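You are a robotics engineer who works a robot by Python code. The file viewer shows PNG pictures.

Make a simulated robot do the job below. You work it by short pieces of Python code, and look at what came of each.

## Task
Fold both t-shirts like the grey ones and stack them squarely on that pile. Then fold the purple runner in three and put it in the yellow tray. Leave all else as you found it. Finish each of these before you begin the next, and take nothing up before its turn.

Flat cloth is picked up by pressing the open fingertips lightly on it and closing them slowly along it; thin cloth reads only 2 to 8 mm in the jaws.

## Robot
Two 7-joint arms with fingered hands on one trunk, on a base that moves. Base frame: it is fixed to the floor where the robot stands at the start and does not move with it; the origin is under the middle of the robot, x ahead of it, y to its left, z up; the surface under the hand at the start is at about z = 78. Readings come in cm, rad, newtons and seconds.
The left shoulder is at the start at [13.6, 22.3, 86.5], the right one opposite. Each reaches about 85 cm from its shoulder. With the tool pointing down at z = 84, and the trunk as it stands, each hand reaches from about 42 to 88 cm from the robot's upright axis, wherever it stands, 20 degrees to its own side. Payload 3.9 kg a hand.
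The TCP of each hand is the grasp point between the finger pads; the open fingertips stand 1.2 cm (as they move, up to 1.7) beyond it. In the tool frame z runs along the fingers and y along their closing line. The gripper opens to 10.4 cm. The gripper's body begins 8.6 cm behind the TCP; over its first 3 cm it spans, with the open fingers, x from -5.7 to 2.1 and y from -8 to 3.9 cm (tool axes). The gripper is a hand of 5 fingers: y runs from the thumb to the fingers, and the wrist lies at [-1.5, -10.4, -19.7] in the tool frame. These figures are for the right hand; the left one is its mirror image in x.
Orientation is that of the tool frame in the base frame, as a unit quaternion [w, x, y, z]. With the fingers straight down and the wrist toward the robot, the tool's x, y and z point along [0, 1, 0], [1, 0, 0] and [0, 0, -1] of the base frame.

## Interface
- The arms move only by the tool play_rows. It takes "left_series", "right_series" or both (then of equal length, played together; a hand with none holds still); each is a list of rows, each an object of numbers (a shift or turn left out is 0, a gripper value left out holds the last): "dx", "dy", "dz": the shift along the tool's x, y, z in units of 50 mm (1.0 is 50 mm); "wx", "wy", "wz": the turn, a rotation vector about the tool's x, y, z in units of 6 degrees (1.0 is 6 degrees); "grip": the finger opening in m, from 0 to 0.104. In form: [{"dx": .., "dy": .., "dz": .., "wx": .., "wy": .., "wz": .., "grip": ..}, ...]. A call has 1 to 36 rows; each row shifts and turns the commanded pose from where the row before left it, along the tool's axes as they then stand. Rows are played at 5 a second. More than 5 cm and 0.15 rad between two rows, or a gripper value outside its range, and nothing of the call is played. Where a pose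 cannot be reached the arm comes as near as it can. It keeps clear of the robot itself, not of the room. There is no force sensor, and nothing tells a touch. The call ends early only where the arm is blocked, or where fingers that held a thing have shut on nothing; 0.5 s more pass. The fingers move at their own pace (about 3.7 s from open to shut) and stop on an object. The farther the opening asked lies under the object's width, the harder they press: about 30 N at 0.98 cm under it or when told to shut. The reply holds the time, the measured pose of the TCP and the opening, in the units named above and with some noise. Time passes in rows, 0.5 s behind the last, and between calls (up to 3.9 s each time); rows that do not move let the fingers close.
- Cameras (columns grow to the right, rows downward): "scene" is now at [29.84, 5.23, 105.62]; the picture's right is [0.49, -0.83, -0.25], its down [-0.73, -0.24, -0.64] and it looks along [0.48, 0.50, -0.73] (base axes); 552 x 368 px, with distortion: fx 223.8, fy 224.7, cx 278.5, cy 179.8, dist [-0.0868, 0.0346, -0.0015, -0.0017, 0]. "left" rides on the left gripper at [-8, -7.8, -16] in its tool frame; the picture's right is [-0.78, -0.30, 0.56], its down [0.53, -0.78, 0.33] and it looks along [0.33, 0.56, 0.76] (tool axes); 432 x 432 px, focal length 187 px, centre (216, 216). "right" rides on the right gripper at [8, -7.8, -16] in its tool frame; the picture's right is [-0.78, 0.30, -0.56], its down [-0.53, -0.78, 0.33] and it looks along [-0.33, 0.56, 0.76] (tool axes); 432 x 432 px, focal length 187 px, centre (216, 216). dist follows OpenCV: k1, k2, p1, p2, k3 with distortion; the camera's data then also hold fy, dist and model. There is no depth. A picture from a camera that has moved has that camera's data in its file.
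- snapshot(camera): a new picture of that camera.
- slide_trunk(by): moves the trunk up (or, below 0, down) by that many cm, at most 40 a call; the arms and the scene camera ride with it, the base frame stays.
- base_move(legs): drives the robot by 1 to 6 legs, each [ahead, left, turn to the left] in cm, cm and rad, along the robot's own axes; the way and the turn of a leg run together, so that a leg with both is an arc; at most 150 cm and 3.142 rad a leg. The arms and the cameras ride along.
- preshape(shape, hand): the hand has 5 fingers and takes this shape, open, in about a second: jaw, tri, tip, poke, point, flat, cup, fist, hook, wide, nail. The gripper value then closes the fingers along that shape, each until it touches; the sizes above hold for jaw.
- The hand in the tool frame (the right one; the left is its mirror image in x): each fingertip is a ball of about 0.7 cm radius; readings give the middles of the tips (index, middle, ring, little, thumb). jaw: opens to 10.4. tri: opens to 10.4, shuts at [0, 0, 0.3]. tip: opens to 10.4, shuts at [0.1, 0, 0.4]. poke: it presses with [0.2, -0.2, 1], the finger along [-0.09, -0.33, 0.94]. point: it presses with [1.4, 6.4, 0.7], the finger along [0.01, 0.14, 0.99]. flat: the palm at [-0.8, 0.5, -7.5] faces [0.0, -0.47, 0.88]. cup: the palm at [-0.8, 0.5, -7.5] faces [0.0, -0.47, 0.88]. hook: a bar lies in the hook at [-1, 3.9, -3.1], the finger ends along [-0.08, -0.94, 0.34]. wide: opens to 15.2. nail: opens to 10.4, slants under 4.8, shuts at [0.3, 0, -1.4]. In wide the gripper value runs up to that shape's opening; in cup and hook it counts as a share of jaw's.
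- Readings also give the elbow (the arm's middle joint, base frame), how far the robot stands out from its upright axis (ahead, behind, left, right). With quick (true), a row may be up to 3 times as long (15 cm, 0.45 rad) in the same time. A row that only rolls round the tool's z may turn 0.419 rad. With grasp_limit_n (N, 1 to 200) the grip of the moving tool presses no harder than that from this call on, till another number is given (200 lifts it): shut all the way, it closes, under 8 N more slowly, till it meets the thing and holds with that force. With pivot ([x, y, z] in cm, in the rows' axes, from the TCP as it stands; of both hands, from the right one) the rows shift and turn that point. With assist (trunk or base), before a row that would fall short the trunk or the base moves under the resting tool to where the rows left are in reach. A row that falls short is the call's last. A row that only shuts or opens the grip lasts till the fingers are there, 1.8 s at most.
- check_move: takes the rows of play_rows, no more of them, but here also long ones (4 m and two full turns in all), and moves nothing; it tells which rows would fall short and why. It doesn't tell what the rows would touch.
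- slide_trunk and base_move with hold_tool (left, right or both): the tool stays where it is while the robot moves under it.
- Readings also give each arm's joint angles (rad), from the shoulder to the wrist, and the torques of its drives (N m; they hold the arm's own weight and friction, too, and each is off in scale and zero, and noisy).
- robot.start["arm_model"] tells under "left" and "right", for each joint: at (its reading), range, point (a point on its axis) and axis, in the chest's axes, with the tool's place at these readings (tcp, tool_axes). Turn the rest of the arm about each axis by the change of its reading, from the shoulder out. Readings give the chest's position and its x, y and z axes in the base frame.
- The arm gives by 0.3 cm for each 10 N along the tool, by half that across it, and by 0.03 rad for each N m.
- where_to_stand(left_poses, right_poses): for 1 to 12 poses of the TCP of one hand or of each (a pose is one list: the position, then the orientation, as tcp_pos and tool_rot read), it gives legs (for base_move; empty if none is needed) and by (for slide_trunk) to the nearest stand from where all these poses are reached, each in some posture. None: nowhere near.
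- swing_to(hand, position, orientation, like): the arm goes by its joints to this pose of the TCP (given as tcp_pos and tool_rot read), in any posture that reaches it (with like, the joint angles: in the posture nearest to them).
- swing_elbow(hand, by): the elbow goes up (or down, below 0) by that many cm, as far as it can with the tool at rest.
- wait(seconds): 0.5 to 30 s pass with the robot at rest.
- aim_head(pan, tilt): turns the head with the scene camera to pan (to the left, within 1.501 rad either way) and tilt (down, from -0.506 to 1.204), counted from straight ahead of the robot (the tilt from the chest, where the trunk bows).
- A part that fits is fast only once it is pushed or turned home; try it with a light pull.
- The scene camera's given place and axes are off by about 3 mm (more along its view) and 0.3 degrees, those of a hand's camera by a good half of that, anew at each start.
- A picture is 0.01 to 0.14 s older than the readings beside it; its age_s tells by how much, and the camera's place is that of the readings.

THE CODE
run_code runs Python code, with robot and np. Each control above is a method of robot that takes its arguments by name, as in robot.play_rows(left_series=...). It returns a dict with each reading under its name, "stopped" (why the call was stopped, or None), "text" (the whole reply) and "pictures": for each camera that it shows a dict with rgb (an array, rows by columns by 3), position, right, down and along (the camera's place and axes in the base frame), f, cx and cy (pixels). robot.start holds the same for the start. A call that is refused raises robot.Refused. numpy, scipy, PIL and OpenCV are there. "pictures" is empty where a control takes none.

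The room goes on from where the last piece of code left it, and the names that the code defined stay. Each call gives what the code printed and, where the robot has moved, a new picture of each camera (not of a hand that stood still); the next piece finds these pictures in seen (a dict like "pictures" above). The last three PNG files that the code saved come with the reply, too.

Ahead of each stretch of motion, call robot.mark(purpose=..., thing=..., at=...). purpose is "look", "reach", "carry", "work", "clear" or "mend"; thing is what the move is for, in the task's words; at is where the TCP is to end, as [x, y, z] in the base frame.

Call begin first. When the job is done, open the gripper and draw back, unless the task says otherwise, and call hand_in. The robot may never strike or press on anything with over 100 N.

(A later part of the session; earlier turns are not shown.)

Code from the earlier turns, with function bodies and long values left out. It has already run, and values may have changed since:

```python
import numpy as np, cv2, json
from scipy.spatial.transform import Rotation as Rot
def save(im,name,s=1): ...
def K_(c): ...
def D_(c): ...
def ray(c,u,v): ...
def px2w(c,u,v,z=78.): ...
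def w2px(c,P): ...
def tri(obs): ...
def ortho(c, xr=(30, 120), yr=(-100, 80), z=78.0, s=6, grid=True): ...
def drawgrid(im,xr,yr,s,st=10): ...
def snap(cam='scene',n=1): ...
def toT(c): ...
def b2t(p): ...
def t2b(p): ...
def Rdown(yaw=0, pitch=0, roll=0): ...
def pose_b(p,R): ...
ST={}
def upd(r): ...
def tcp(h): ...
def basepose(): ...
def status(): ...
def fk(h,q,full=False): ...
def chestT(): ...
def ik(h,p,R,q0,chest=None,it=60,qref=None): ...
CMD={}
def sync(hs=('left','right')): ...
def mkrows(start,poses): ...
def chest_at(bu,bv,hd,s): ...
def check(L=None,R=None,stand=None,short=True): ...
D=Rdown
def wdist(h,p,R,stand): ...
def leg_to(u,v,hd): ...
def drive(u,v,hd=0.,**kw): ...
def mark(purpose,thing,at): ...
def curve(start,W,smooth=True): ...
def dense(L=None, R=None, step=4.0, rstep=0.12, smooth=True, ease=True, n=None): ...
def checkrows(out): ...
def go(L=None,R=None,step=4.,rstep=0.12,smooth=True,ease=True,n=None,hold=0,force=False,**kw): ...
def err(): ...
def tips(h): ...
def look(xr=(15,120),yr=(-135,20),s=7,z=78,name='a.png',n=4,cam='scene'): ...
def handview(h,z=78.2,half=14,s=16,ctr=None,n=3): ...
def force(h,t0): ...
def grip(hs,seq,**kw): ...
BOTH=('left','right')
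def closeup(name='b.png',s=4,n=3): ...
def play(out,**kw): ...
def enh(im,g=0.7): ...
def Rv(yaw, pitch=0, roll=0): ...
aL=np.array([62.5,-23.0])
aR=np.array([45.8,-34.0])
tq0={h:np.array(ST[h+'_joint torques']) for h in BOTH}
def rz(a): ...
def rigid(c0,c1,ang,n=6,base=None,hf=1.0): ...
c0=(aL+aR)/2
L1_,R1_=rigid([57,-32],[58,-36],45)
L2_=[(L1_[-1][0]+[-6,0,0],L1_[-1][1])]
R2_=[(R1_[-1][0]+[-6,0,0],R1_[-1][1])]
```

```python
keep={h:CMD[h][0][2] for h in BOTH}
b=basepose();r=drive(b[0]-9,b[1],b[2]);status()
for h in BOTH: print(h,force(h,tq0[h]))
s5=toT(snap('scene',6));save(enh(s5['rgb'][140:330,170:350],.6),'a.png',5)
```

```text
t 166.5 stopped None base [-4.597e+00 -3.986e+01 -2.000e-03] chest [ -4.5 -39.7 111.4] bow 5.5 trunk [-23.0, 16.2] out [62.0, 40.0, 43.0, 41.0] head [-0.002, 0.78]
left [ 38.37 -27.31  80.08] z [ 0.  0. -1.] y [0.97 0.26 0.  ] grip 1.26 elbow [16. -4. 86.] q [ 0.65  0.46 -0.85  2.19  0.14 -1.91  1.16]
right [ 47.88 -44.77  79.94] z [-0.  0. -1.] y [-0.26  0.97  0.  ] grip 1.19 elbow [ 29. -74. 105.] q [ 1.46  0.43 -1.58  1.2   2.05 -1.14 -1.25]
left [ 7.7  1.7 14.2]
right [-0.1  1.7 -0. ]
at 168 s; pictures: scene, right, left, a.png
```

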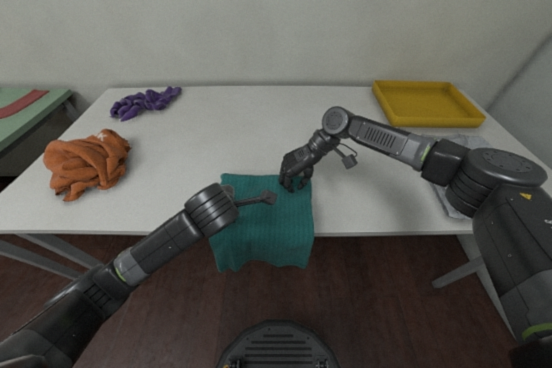

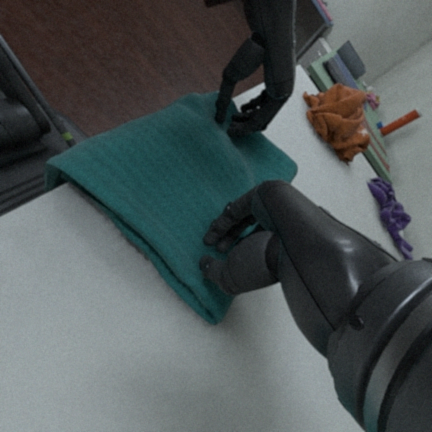

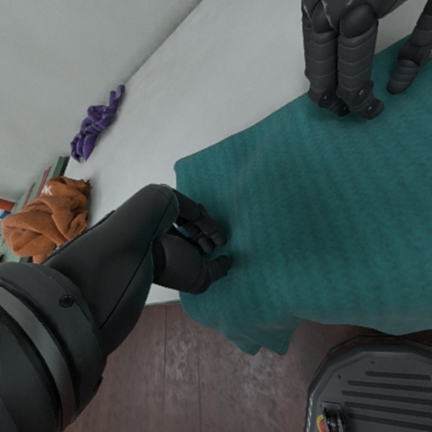

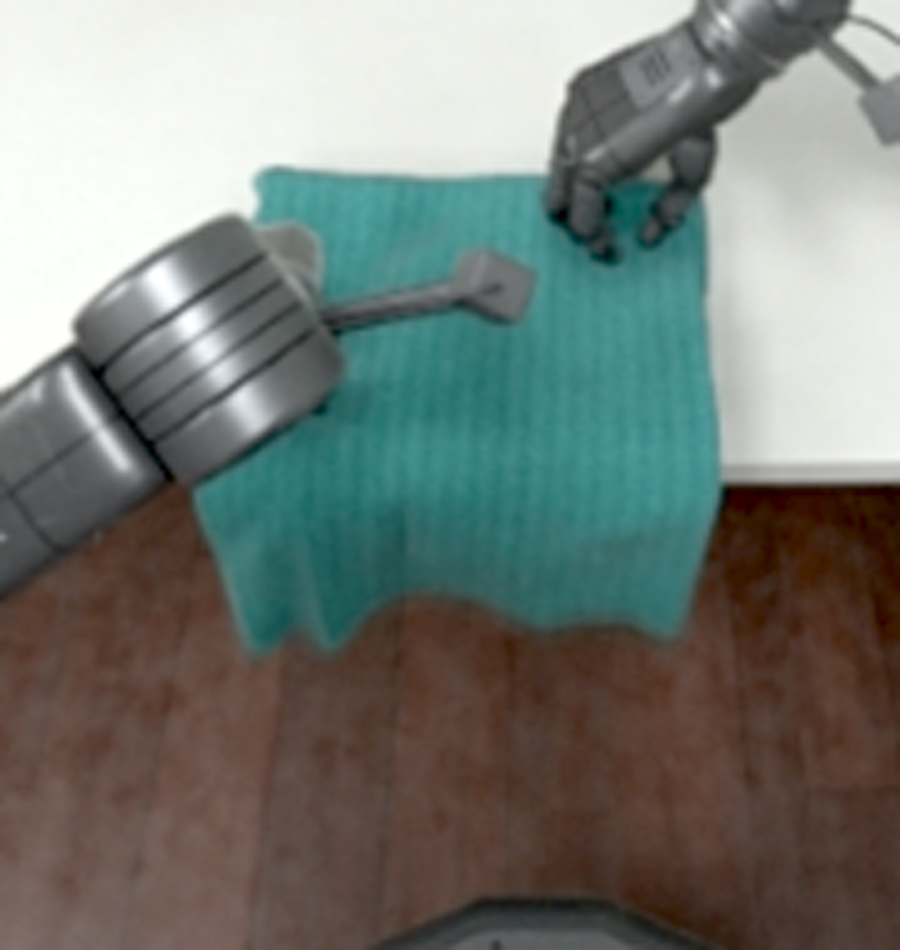

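```python
r=go([(CMD['left'][0]+[9,0,0],CMD['left'][1])],[(CMD['right'][0]+[9,0,0],CMD['right'][1])],step=1.6);err()
s5=look((15,80),(-70,0),s=12,z=79);save(enh(s5['rgb'][130:290,170:350],.6),'b.png',5)
```

```text
left meas [ 47.4  -27.25  80.16] meas-cmd [0.04 0.07 0.08] rot 0.004 grip 1.23
right meas [ 56.81 -44.71  79.99] meas-cmd [-0.07  0.06  0.05] rot 0.004 grip 1.19
at 175 s; pictures: scene, right, left, a.png, b.png
```

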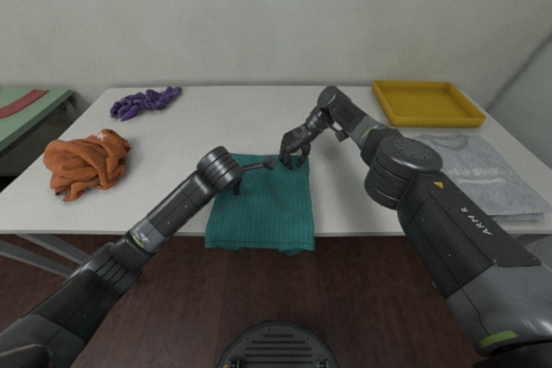

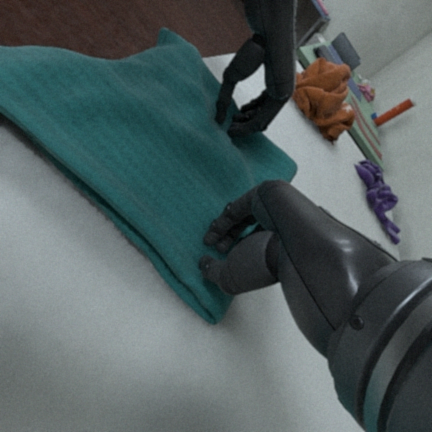

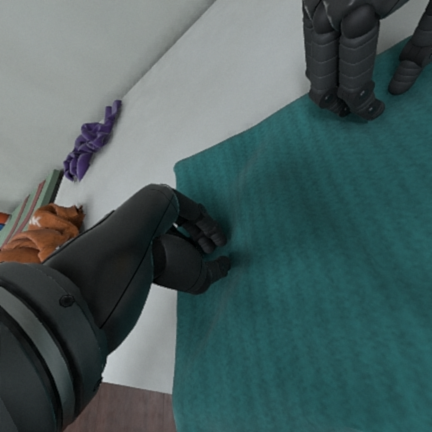

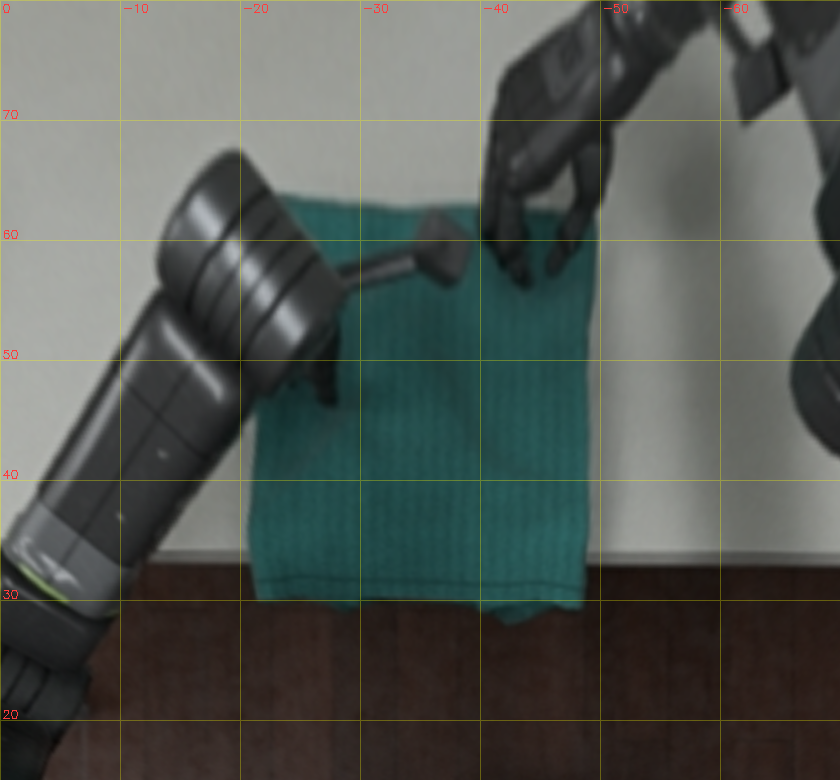

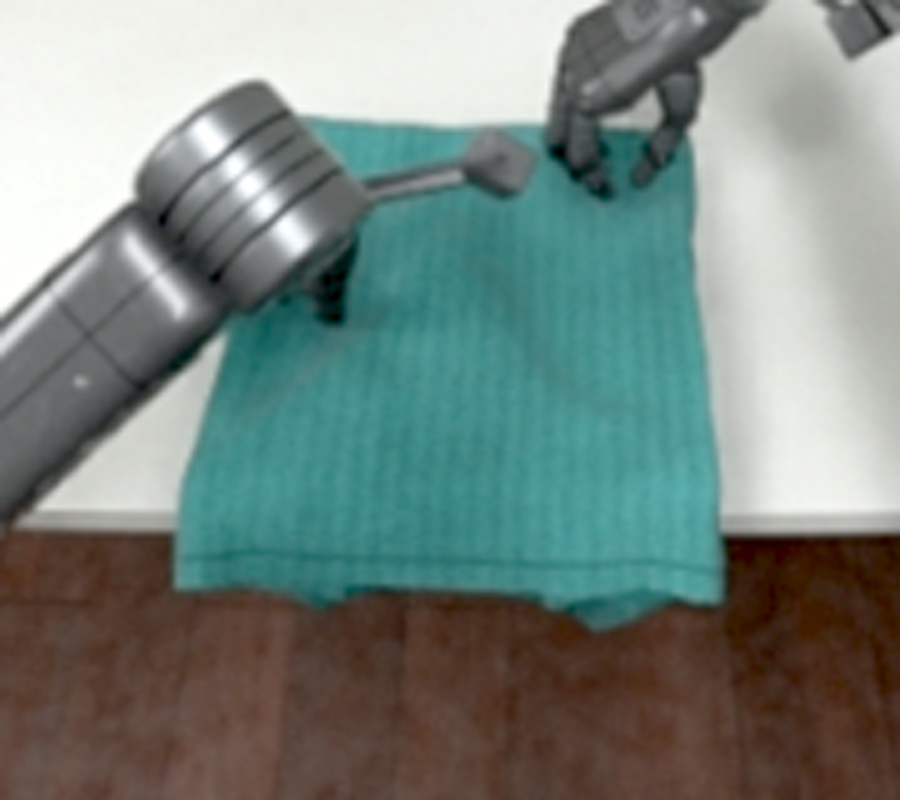

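```python
r=go([(CMD['left'][0]+[-1.3,0,0],CMD['left'][1])],[(CMD['right'][0]+[-1.0,0,0],CMD['right'][1])],step=1)
mark('reach','teal t-shirt',[32.7,-25.3,78.6])
r=go([(CMD['left'][0]+[0,0,3],CMD['left'][1],3),([48,-18,92],D(-10,20),8)],[(CMD['right'][0]+[0,0,3],CMD['right'][1],3),([48,-56,92],D(55,20),8)],step=3.5,rstep=0.14)
sync()
def E(h,pitch,a=25,yaw=0): return D(yaw,pitch)@Rot.from_euler('y',-a if h=='left' else a,degrees=True).as_matrix()
for stand in [(-22,-34.5,0,23),(-18,-34.5,0,23),(-26,-34.5,0,23)]:
    L=[([26,-20,88],E('left',50)),([26,-23,77],E('left',85)),([32.7,-25.3,77],E('left',85)),([32.7,-25.3,78.6],E('left',85)),([36,-25.3,100],E('left',65)),([40,-25.3,118],E('left',50))]
    R=[([26,-50,88],E('right',50)),([26,-46,77],E('right',85)),([32.7,-43.7,77],E('right',85)),([32.7,-43.7,78.6],E('right',85)),([36,-43.7,100],E('right',65)),([40,-43.7,118],E('right',50))]
    print(stand,check(L,R,stand))
s5=look((15,80),(-70,0),s=12,z=79);status()
```

```text
(-22, -34.5, 0, 23) every row is in reach
(-18, -34.5, 0, 23) every row is in reach
(-26, -34.5, 0, 23) every row is in reach
t 179.1 stopped None base [-4.6320e+00 -3.9866e+01 -2.0000e-03] chest [ -4.5 -39.7 111.5] bow 5.5 trunk [-23.0, 16.2] out [59.0, 40.0, 54.0, 57.0] head [-0.002, 0.78]
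left [ 48.09 -17.95  91.89] z [ 0.34 -0.06 -0.94] y [ 0.93 -0.16  0.34] grip 8.08 elbow [14.  6. 94.] q [ 0.7   0.85 -0.51  2.17  0.55 -1.26  0.66]
right [ 48.04 -55.98  91.87] z [ 0.2   0.28 -0.94] y [0.54 0.77 0.34] grip 7.98 elbow [ 17. -90. 109.] q [ 1.57  1.07 -1.58  1.84  1.82 -0.53 -0.39]
at 179 s; pictures: scene, right, left, a.png
```

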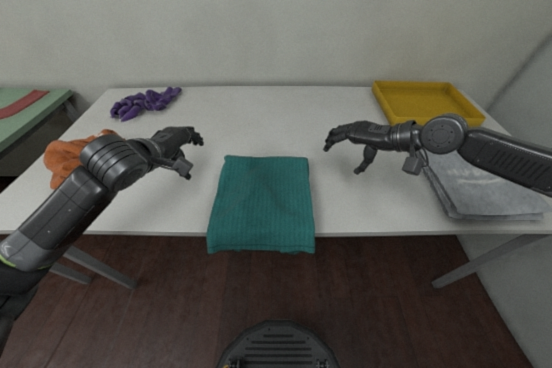

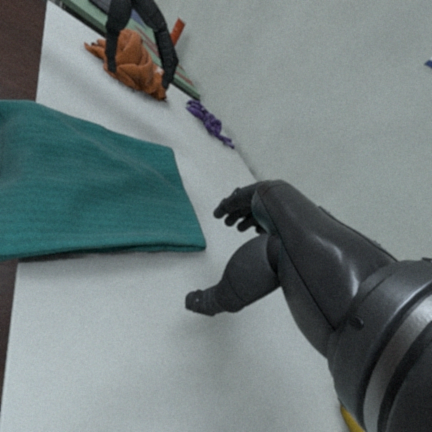

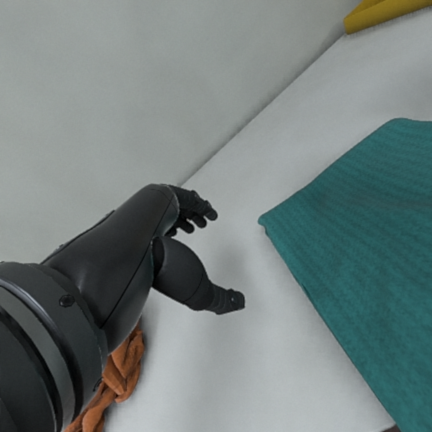

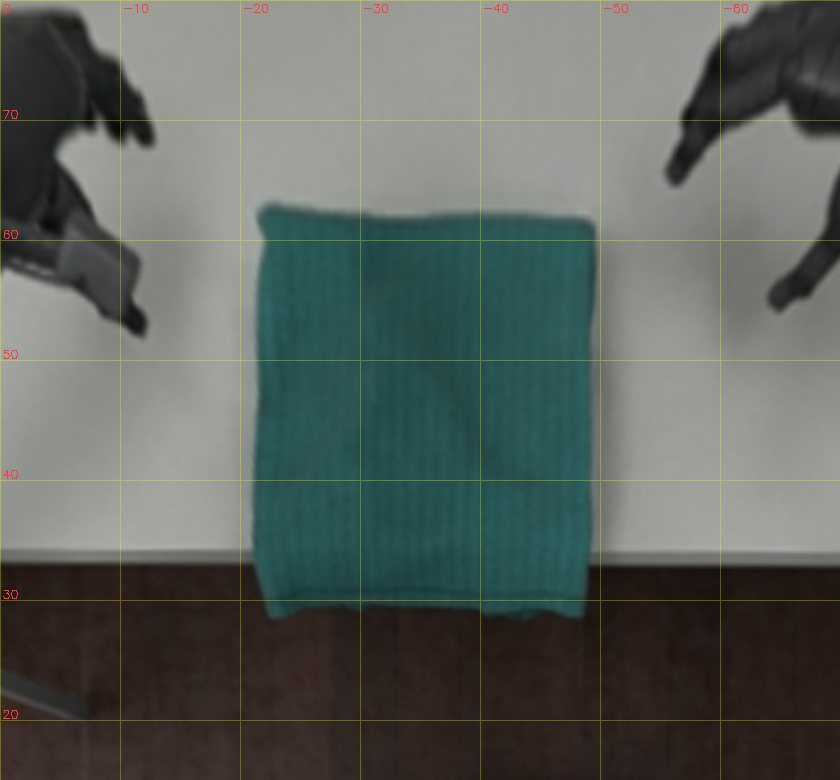

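```python
r=drive(-22,-35,0)
L=[([26,-20,87],E('left',50),8),([24.5,-23,77.5],E('left',85),8)]
R=[([26,-50,87],E('right',50),8),([24.5,-47,77.5],E('right',85),8)]
r=go(L,R,step=3.5,rstep=0.14);status()
l=toT(snap('left',4));rr=toT(snap('right',4))
save(np.hstack([enh(l['rgb'],0.6),enh(rr['rgb'],0.6)]),'b.png',1.8)
```

```text
t 185.4 stopped None base [-21.406 -35.162   0.   ] chest [-21.7 -34.9 111.4] bow 5.4 trunk [-23.0, 16.1] out [49.0, 40.0, 29.0, 28.0] head [-0.002, 0.78]
left [ 24.42 -22.94  77.58] z [ 0.9  -0.42 -0.08] y [0.09 0.   1.  ] grip 8.08 elbow [-22. -11.  79.] q [-0.11  0.06 -0.09  1.51 -0.3   0.88  0.44]
right [ 24.49 -47.03  77.55] z [ 0.9   0.42 -0.08] y [ 0.09 -0.    1.  ] grip 7.98 elbow [-22. -55.  79.] q [-0.1  -0.08  0.07  1.5  -0.56  0.95  0.62]
at 185 s; pictures: scene, right, left, b.png
```

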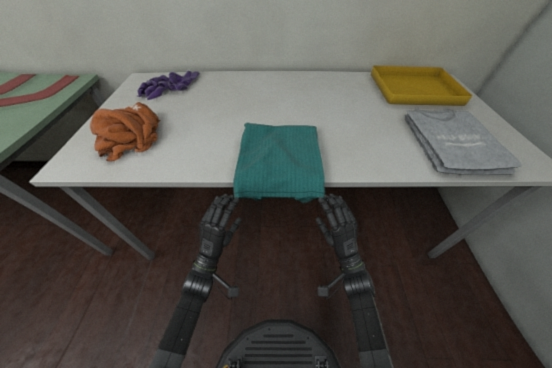

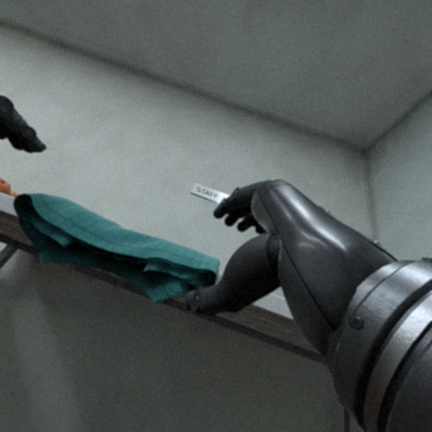

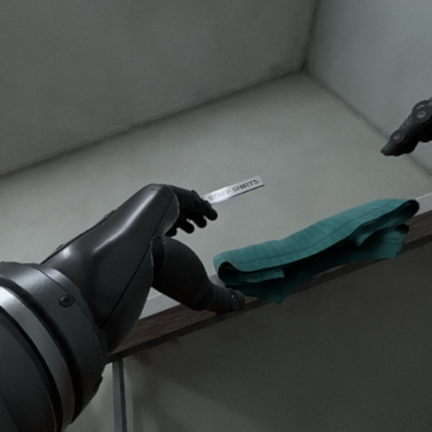

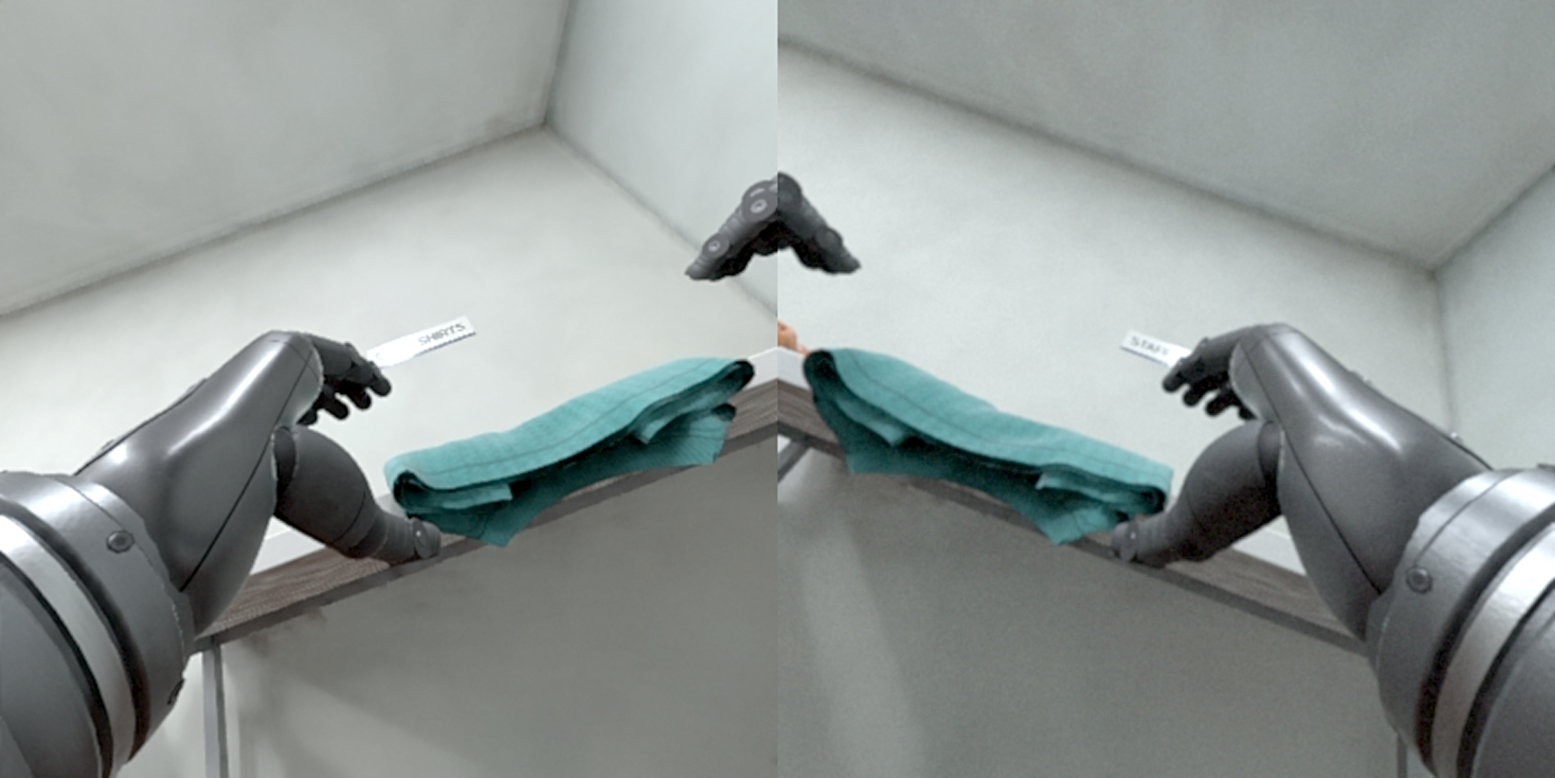

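```python
f=lambda x,y:(x/1.8-.2,y/1.8-.2)
print(tri([(l,*f(502,546)),(rr,*f(853-778,473))]))
print(tri([(l,*f(713,463)),(rr,*f(1058-778,544))]))
print(tri([(l,*f(510,498)),(rr,*f(897-778,444))]))
print(tri([(l,*f(646,443)),(rr,*f(1037-778,487))]))
def plane_u(c,u,v,U):
    d=ray(c,u,v);o=np.array(c['position']);return o+d*(U-o[0])/d[0]
def front(c,U,yr=(-55,-15),zr=(68,88),s=20):
    ys=np.arange(yr[1],yr[0],-1/s);zs=np.arange(zr[1],zr[0],-1/s);Y,Z=np.meshgrid(ys,zs)
    uv=np.nan_to_num(w2px(c,np.stack([np.full(Y.size,U),Y.ravel(),Z.ravel()],1)),nan=-1e4).clip(-1e4,1e4).reshape(*Y.shape,2).astype(np.float32)
    return cv2.remap(c['rgb'],uv[...,0],uv[...,1],cv2.INTER_CUBIC)
save(np.vstack([drawgrid(enh(front(c,30),.5),(68,88),(-55,-15),20,5) for c in(l,rr)]),'a.png')
print(px2w(l,*f(250,557),78),px2w(rr,*f(1270-778,537),78))
print(np.round(tips('left'),1))
```

```text
(array([ 32.7156316 , -27.5313191 ,  71.14547896]), [array([0.5, 1. ]), array([ 0.7, -0.9])])
(array([ 31.71996563, -42.88159517,  71.46798548]), [array([0.3, 0.4]), array([ 0.2, -0.4])])
(array([ 31.88322652, -29.33466875,  73.80458642]), [array([0.4, 0.8]), array([ 0.5, -0.8])])
(array([ 31.6381443 , -39.84871794,  74.22813384]), [array([-0.3, -0.4]), array([-0.2,  0.4])])
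[40.8536805  -5.22905491 78.        ] [ 37.69040222 -59.53924254  78.        ]
[[ 25.  -23.6  82.2]
 [ 25.7 -22.1  82.2]
 [ 26.  -20.3  82.2]
 [ 25.4 -18.5  82.2]
 [ 24.3 -23.1  72.8]]
at 185 s; pictures: a.png
```

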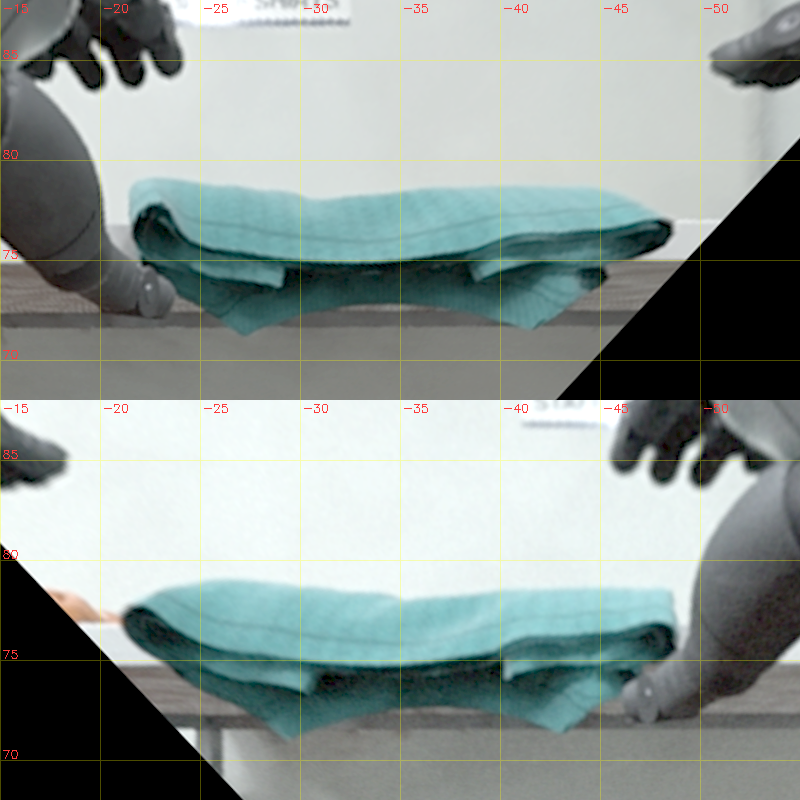

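```python
def thumbpose(h,u,v,z,g,pitch=85,a=25):
    R=E(h,pitch,a);return (np.array([u,v,z])+(g/2+0.8)*R[:,1]-0.25*R[:,2],R,g)
vL,vR=-25.3,-43.9
mark('reach','teal t-shirt',[32.6,vL,78.8])
r=go([thumbpose('left',26,vL+1.5,69.9,10.4),thumbpose('left',30,vL+.7,69.9,10.4),thumbpose('left',35.3,vL,69.9,10.4)],[thumbpose('right',26,vR-1.5,69.9,10.4),thumbpose('right',30,vR-.7,69.9,10.4),thumbpose('right',35.3,vR,69.9,10.4)],step=1.8)
seq=[(35.3,70.8,10.4),(35.3,71.6,10),(35.2,72.3,9.5),(34.7,72.8,9),(34.2,73.3,8.5),(33.7,73.8,8),(33.2,74.4,7.5),(32.9,75,7),(32.7,75.6,6.5),(32.6,76.2,6),(32.6,76.8,5.5),(32.6,77.2,5),(32.6,77.3,4.5),(32.6,77.3,4)]
out={'left':[thumbpose('left',u,vL,z,g) for u,z,g in seq],'right':[thumbpose('right',u,vR,z,g) for u,z,g in seq]}
print(checkrows(out));r=play(out);err();print(np.round(tips('left'),1),np.round(tips('right'),1))
l=toT(snap('left',4));rr=toT(snap('right',4));s5=toT(snap('scene',4))
save(np.hstack([enh(l['rgb'][100:350,150:432],0.6),enh(rr['rgb'][100:350,0:282],0.6)]),'b.png',2.7);save(enh(s5['rgb'][110:250,190:370],.6),'a.png',5)
```

```text
(True, 'every row is in reach')
left meas [ 32.46 -25.11  80.21] meas-cmd [-0.16  0.09  0.1 ] rot 0.006 grip 3.95
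right meas [ 32.54 -44.    80.15] meas-cmd [-0.08  0.    0.04] rot 0.005 grip 4.03
[[ 32.9 -25.8  82.7]
 [ 33.5 -24.2  82.7]
 [ 33.9 -22.7  82.6]
 [ 33.4 -20.8  82.8]
 [ 32.4 -25.2  77.2]] [[ 32.9 -43.3  82.8]
 [ 33.7 -44.7  82.8]
 [ 33.9 -46.5  82.7]
 [ 33.5 -48.3  82.9]
 [ 32.6 -43.8  77.3]]
at 194 s; pictures: scene, right, left, b.png, a.png
```

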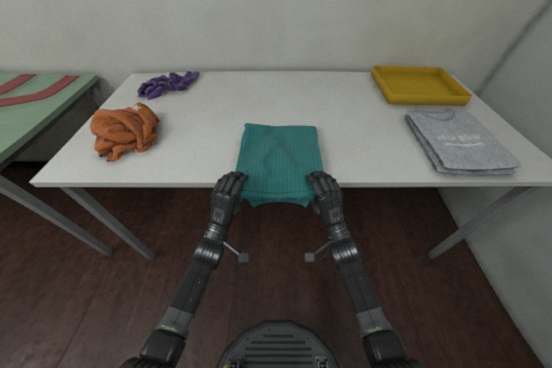

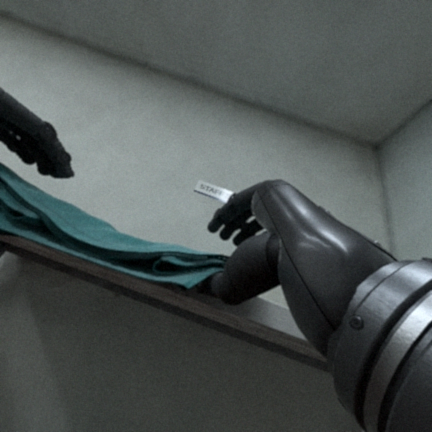

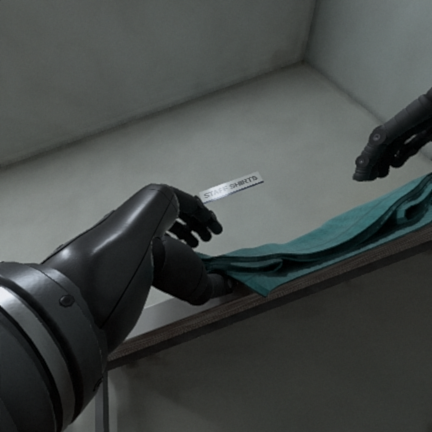

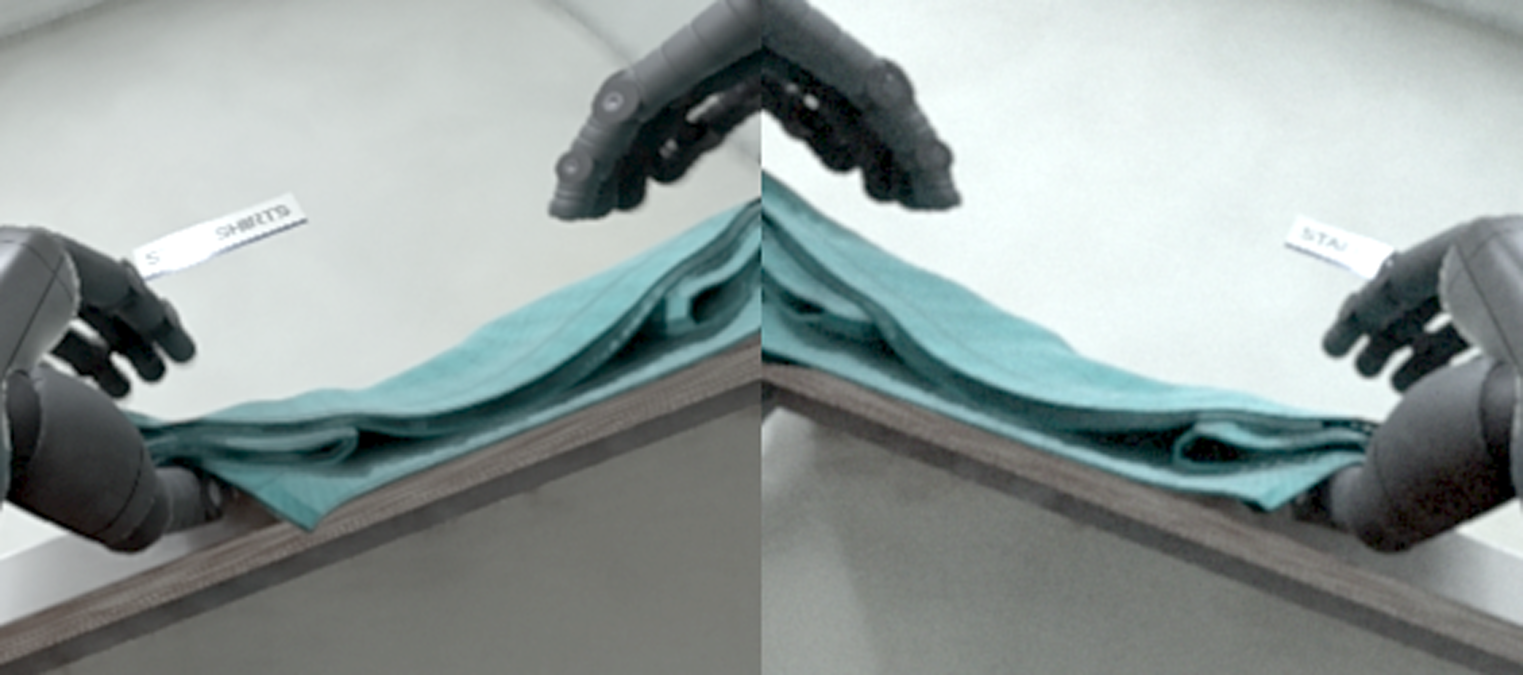

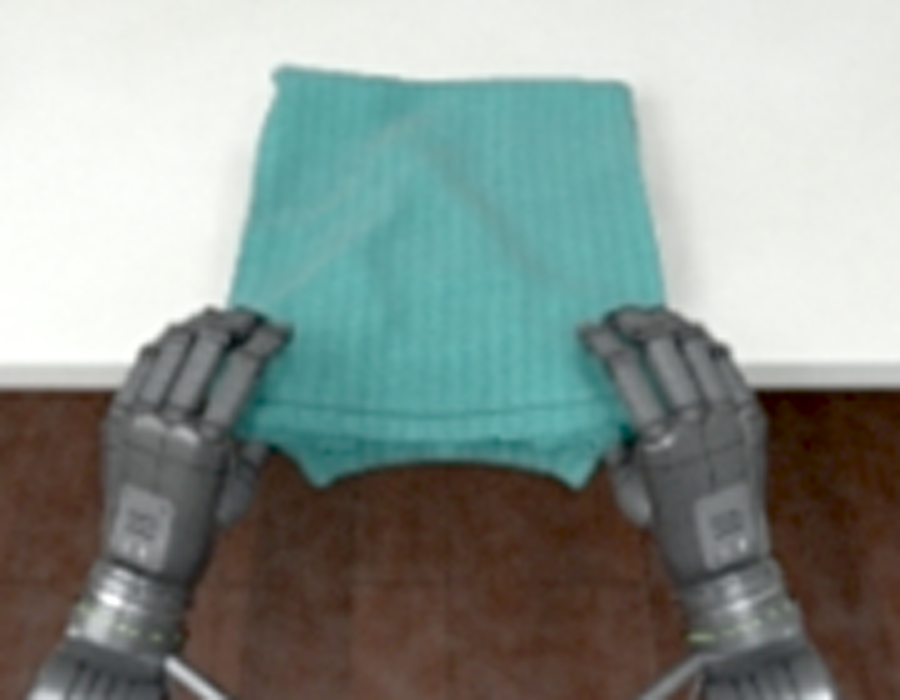

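```python
seq=[(32.8,77.35,3.5),(32.9,77.4,3),(33,77.45,2.5),(33,77.5,2),(33,77.55,1.5)]
out={'left':[thumbpose('left',u,vL,z,g) for u,z,g in seq],'right':[thumbpose('right',u,vR,z,g) for u,z,g in seq]}
for h in BOTH: out[h]+=[(out[h][-1][0],out[h][-1][1],0)]*2
r=play(out,grasp_limit_n=15);err();print(ST['left_fingertips'],ST['right_fingertips']);closeup();s5=look((15,80),(-70,0),s=12,z=79)
```

```text
left meas [ 32.85 -25.17  79.18] meas-cmd [-0.06  0.02  0.07] rot 0.006 grip 1.08
right meas [ 32.89 -44.02  79.11] meas-cmd [-0.02 -0.01 -0.  ] rot 0.007 grip 1.12
[[-0.45, 1.13, 0.39], [1.05, 1.08, 0.35], [2.76, 0.87, 0.13], [4.3, 1.06, -1.2], [-0.16, -0.65, 0.13]] [[0.6, 1.33, 0.4], [-1.12, 1.23, 0.34], [-2.81, 0.96, 0.01], [-4.27, 1.12, -1.13], [0.16, -0.69, 0.11]]
at 196 s; pictures: scene, right, left, b.png, a.png
```

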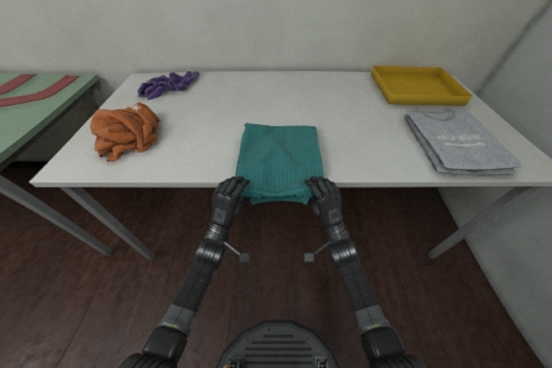

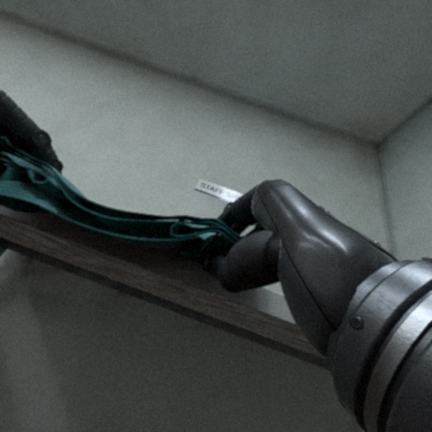

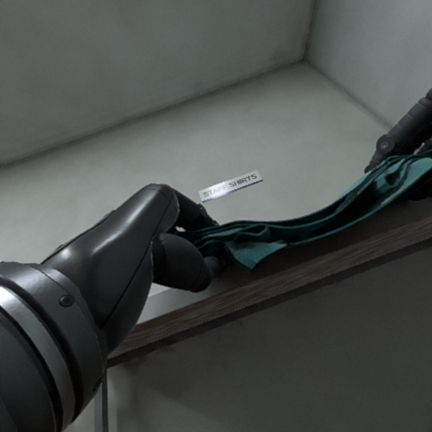

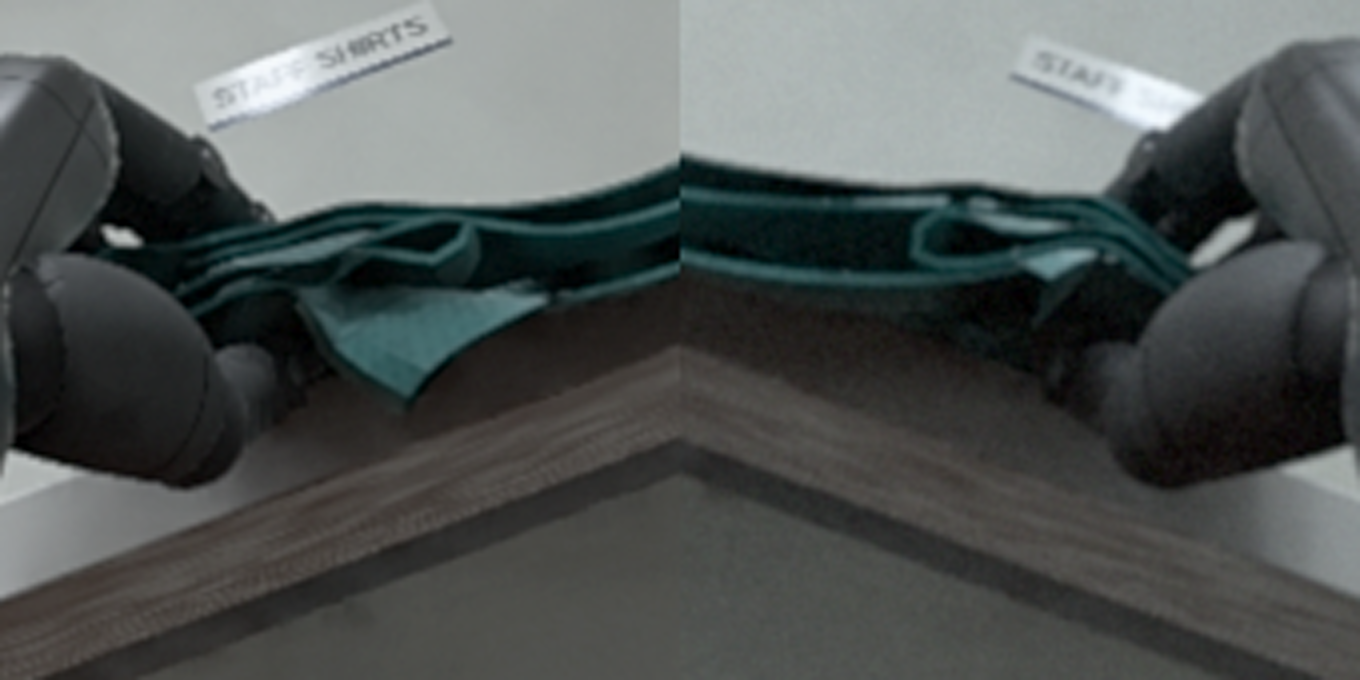

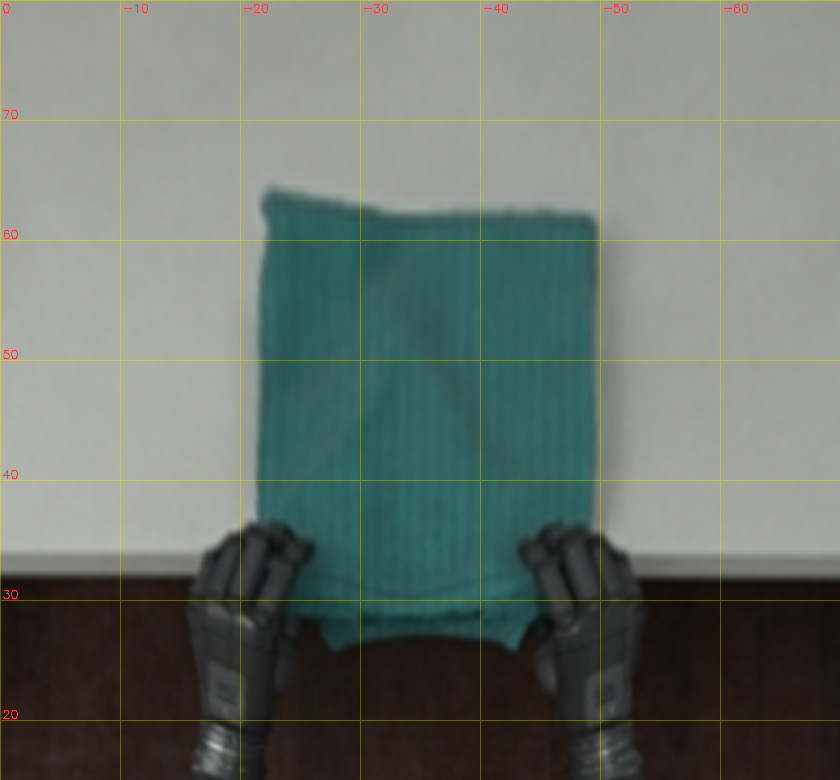

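```python
vL,vR=CMD['left'][0][1],CMD['right'][0][1]
mark('carry','teal t-shirt',[66.6,-92.5,85])
W=[(33.2,83,82),(36,94,68),(40,106,52),(41,115,42)]
r=go([([u,vL+0.3*(z>90),z],E('left',p)) for u,z,p in W],[([u,vR-0.3*(z>90),z],E('right',p)) for u,z,p in W],step=2.5,rstep=0.1);err();status()
s5=toT(snap('scene',4));save(enh(s5['rgb'][0:200,170:390],.6),'a.png',5)
```

```text
left meas [ 41.03 -24.83 115.02] meas-cmd [0.03 0.07 0.02] rot 0.002 grip 0.8
right meas [ 41.04 -44.33 114.95] meas-cmd [ 0.04 -0.02 -0.05] rot 0.002 grip 0.66
t 200.6 stopped None base [-21.406 -35.162   0.   ] chest [-21.3 -34.9 111.4] bow 5.6 trunk [-23.0, 16.1] out [65.0, 40.0, 40.0, 42.0] head [-0.002, 0.78]
left [ 41.03 -24.83 115.02] z [ 0.6  -0.42 -0.67] y [ 0.74 -0.    0.67] grip 0.8 elbow [10. -2. 96.] q [ 1.12  0.37 -0.4   1.88  0.48 -1.22  0.67]
right [ 41.04 -44.33 114.95] z [ 0.61  0.42 -0.67] y [ 0.74 -0.    0.67] grip 0.66 elbow [ 10. -70.  98.] q [ 1.15  0.41 -0.49  1.88  0.48 -1.18  0.76]
at 202 s; pictures: scene, right, left, a.png
```

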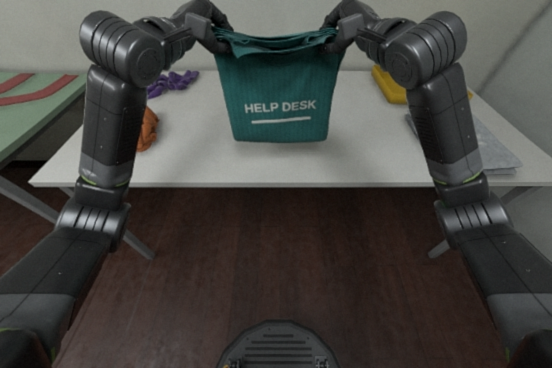

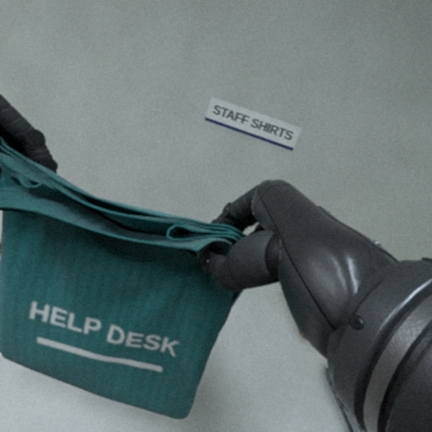

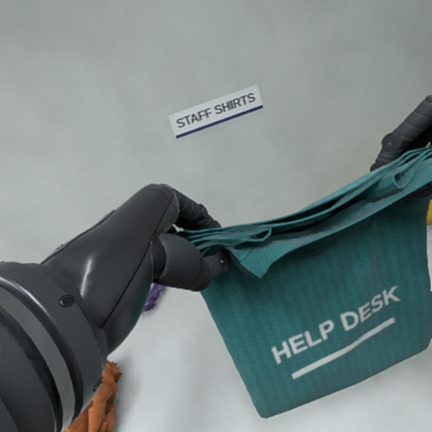

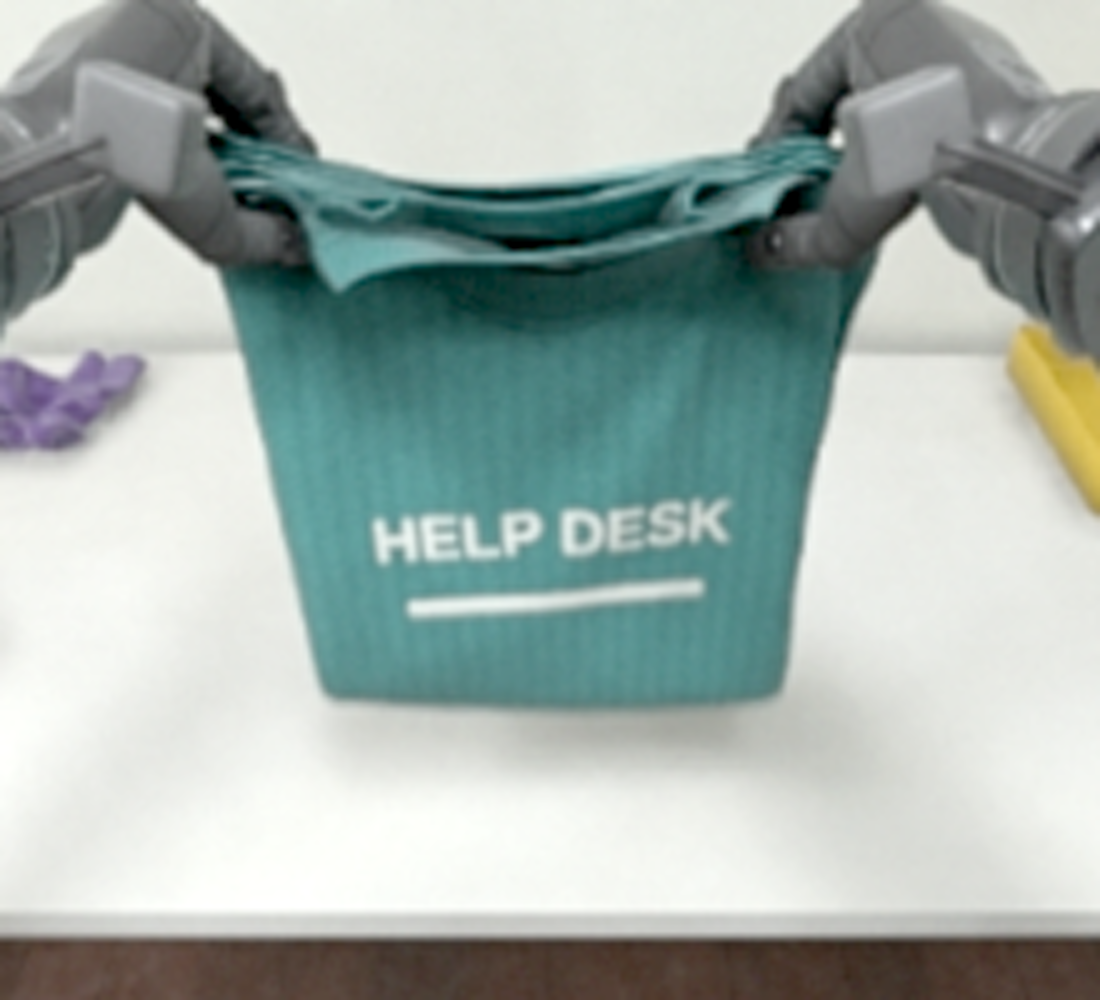

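```python
l=toT(seen['left']);rr=toT(seen['right']);sc=toT(seen['scene'])
bl=tri([(l,263,417),(sc,235.5,140)]);br=tri([(rr,185,418),(sc,326,139.5)]);print(bl,br)
print(ST['left_fingertips'],ST['right_fingertips'])
if min(bl[0][2],br[0][2])>83:
    r=drive(-21.4,-102,0);err();status()
    s5=toT(snap('scene',4));save(enh(s5['rgb'][0:220,170:390],.6),'a.png',4.5)
```

```text
(array([ 41.68078974, -22.51001292,  88.9214075 ]), [array([ 0.5, -0.5]), array([-0.3,  0.1])]) (array([ 42.4341379 , -49.31526563,  88.45965552]), [array([0.5, 0.4]), array([-0.3, -0.1])])
[[-0.59, 1.12, 0.34], [1.08, 0.93, 0.26], [2.81, 0.63, 0.12], [4.33, 0.8, -1.31], [-0.12, -0.8, 0.21]] [[0.58, 1.14, 0.42], [-1.03, 0.99, 0.37], [-2.93, 0.54, -0.05], [-4.31, 0.66, -1.15], [0.19, -0.84, 0.24]]
left meas [ 40.99 -90.71 114.98] meas-cmd [0. 0. 0.] rot 0.0 grip 0.8
right meas [  41.14 -110.22  114.95] meas-cmd [0. 0. 0.] rot 0.0 grip 0.66
t 205.6 stopped None base [-2.15940e+01 -1.01132e+02  3.00000e-03] chest [ -21.3 -101.4  111.4] bow 5.6 trunk [-23.0, 16.2] out [65.0, 40.0, 40.0, 42.0] head [-0.002, 0.78]
left [ 40.99 -90.71 114.98] z [ 0.61 -0.42 -0.67] y [0.74 0.01 0.67] grip 0.8 elbow [ 10. -68.  96.] q [ 1.11  0.37 -0.4   1.88  0.47 -1.22  0.67]
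right [  41.14 -110.22  114.95] z [ 0.6   0.43 -0.67] y [0.74 0.   0.67] grip 0.66 elbow [  10. -136.   98.] q [ 1.15  0.41 -0.49  1.88  0.48 -1.18  0.76]
at 206 s; pictures: scene, right, left, a.png
```

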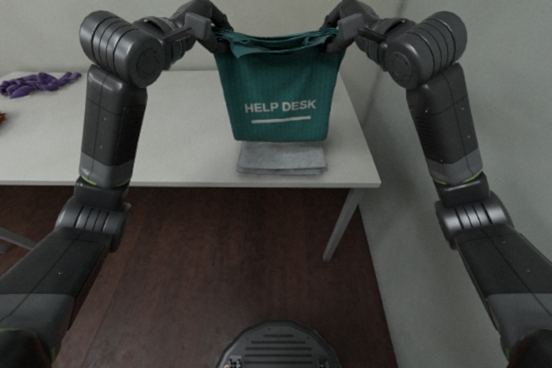

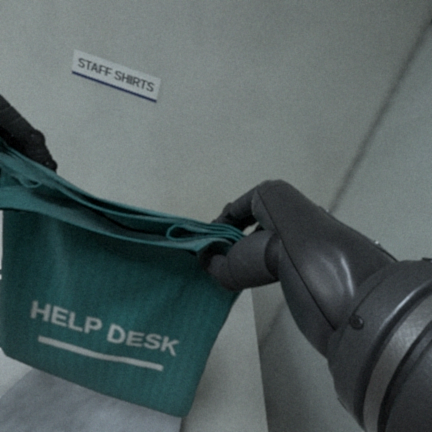

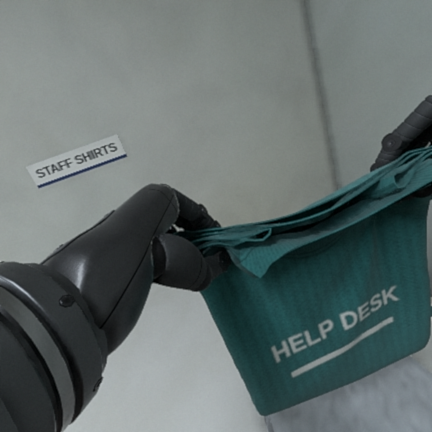

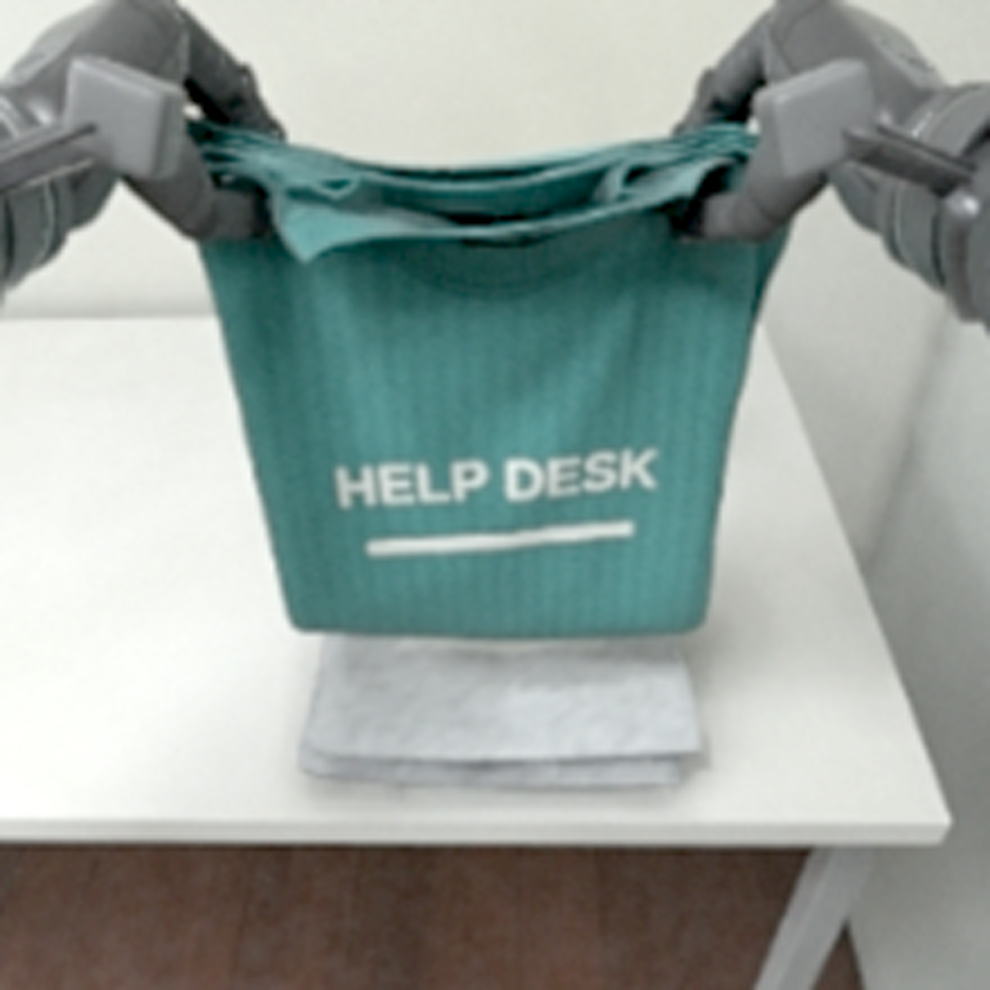

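```python
vc=-100.9;hw=9.75
def pair(W,vc,hw,a=25): return [([u,vc+hw,z],E('left',p,a)) for u,z,p in W],[([u,vc-hw,z],E('right',p,a)) for u,z,p in W]
W1=[(37.6,111.5,27),(37.4,109,25),(38.2,107.3,24),(42,104.3,22),(48,99.5,18)]
W2=[(55,93,12),(61,88,6),(64,85.5,2)]
t=check(*pair(W1+W2+[(65.5,84.5,0)],vc,hw),stand=(-10.5,-101.1,0,23));print(t)
if 'fall short' not in t:
    r=drive(-10.5,-101.1,0,hold_tool='both')
    r=go(*pair(W1,vc,hw),step=1.8,rstep=0.08);err()
    s5=look((28,78),(-125,-78),s=14,z=82.3);save(enh(s5['rgb'][40:240,170:390],.6),'b.png',4)
```

```text
every row is in reach
left meas [ 48.06 -91.16  99.47] meas-cmd [ 0.06 -0.01 -0.03] rot 0.006 grip 0.8
right meas [  47.97 -110.64   99.49] meas-cmd [-0.03  0.01 -0.01] rot 0.002 grip 0.66
at 214 s; pictures: scene, right, left, a.png, b.png
```

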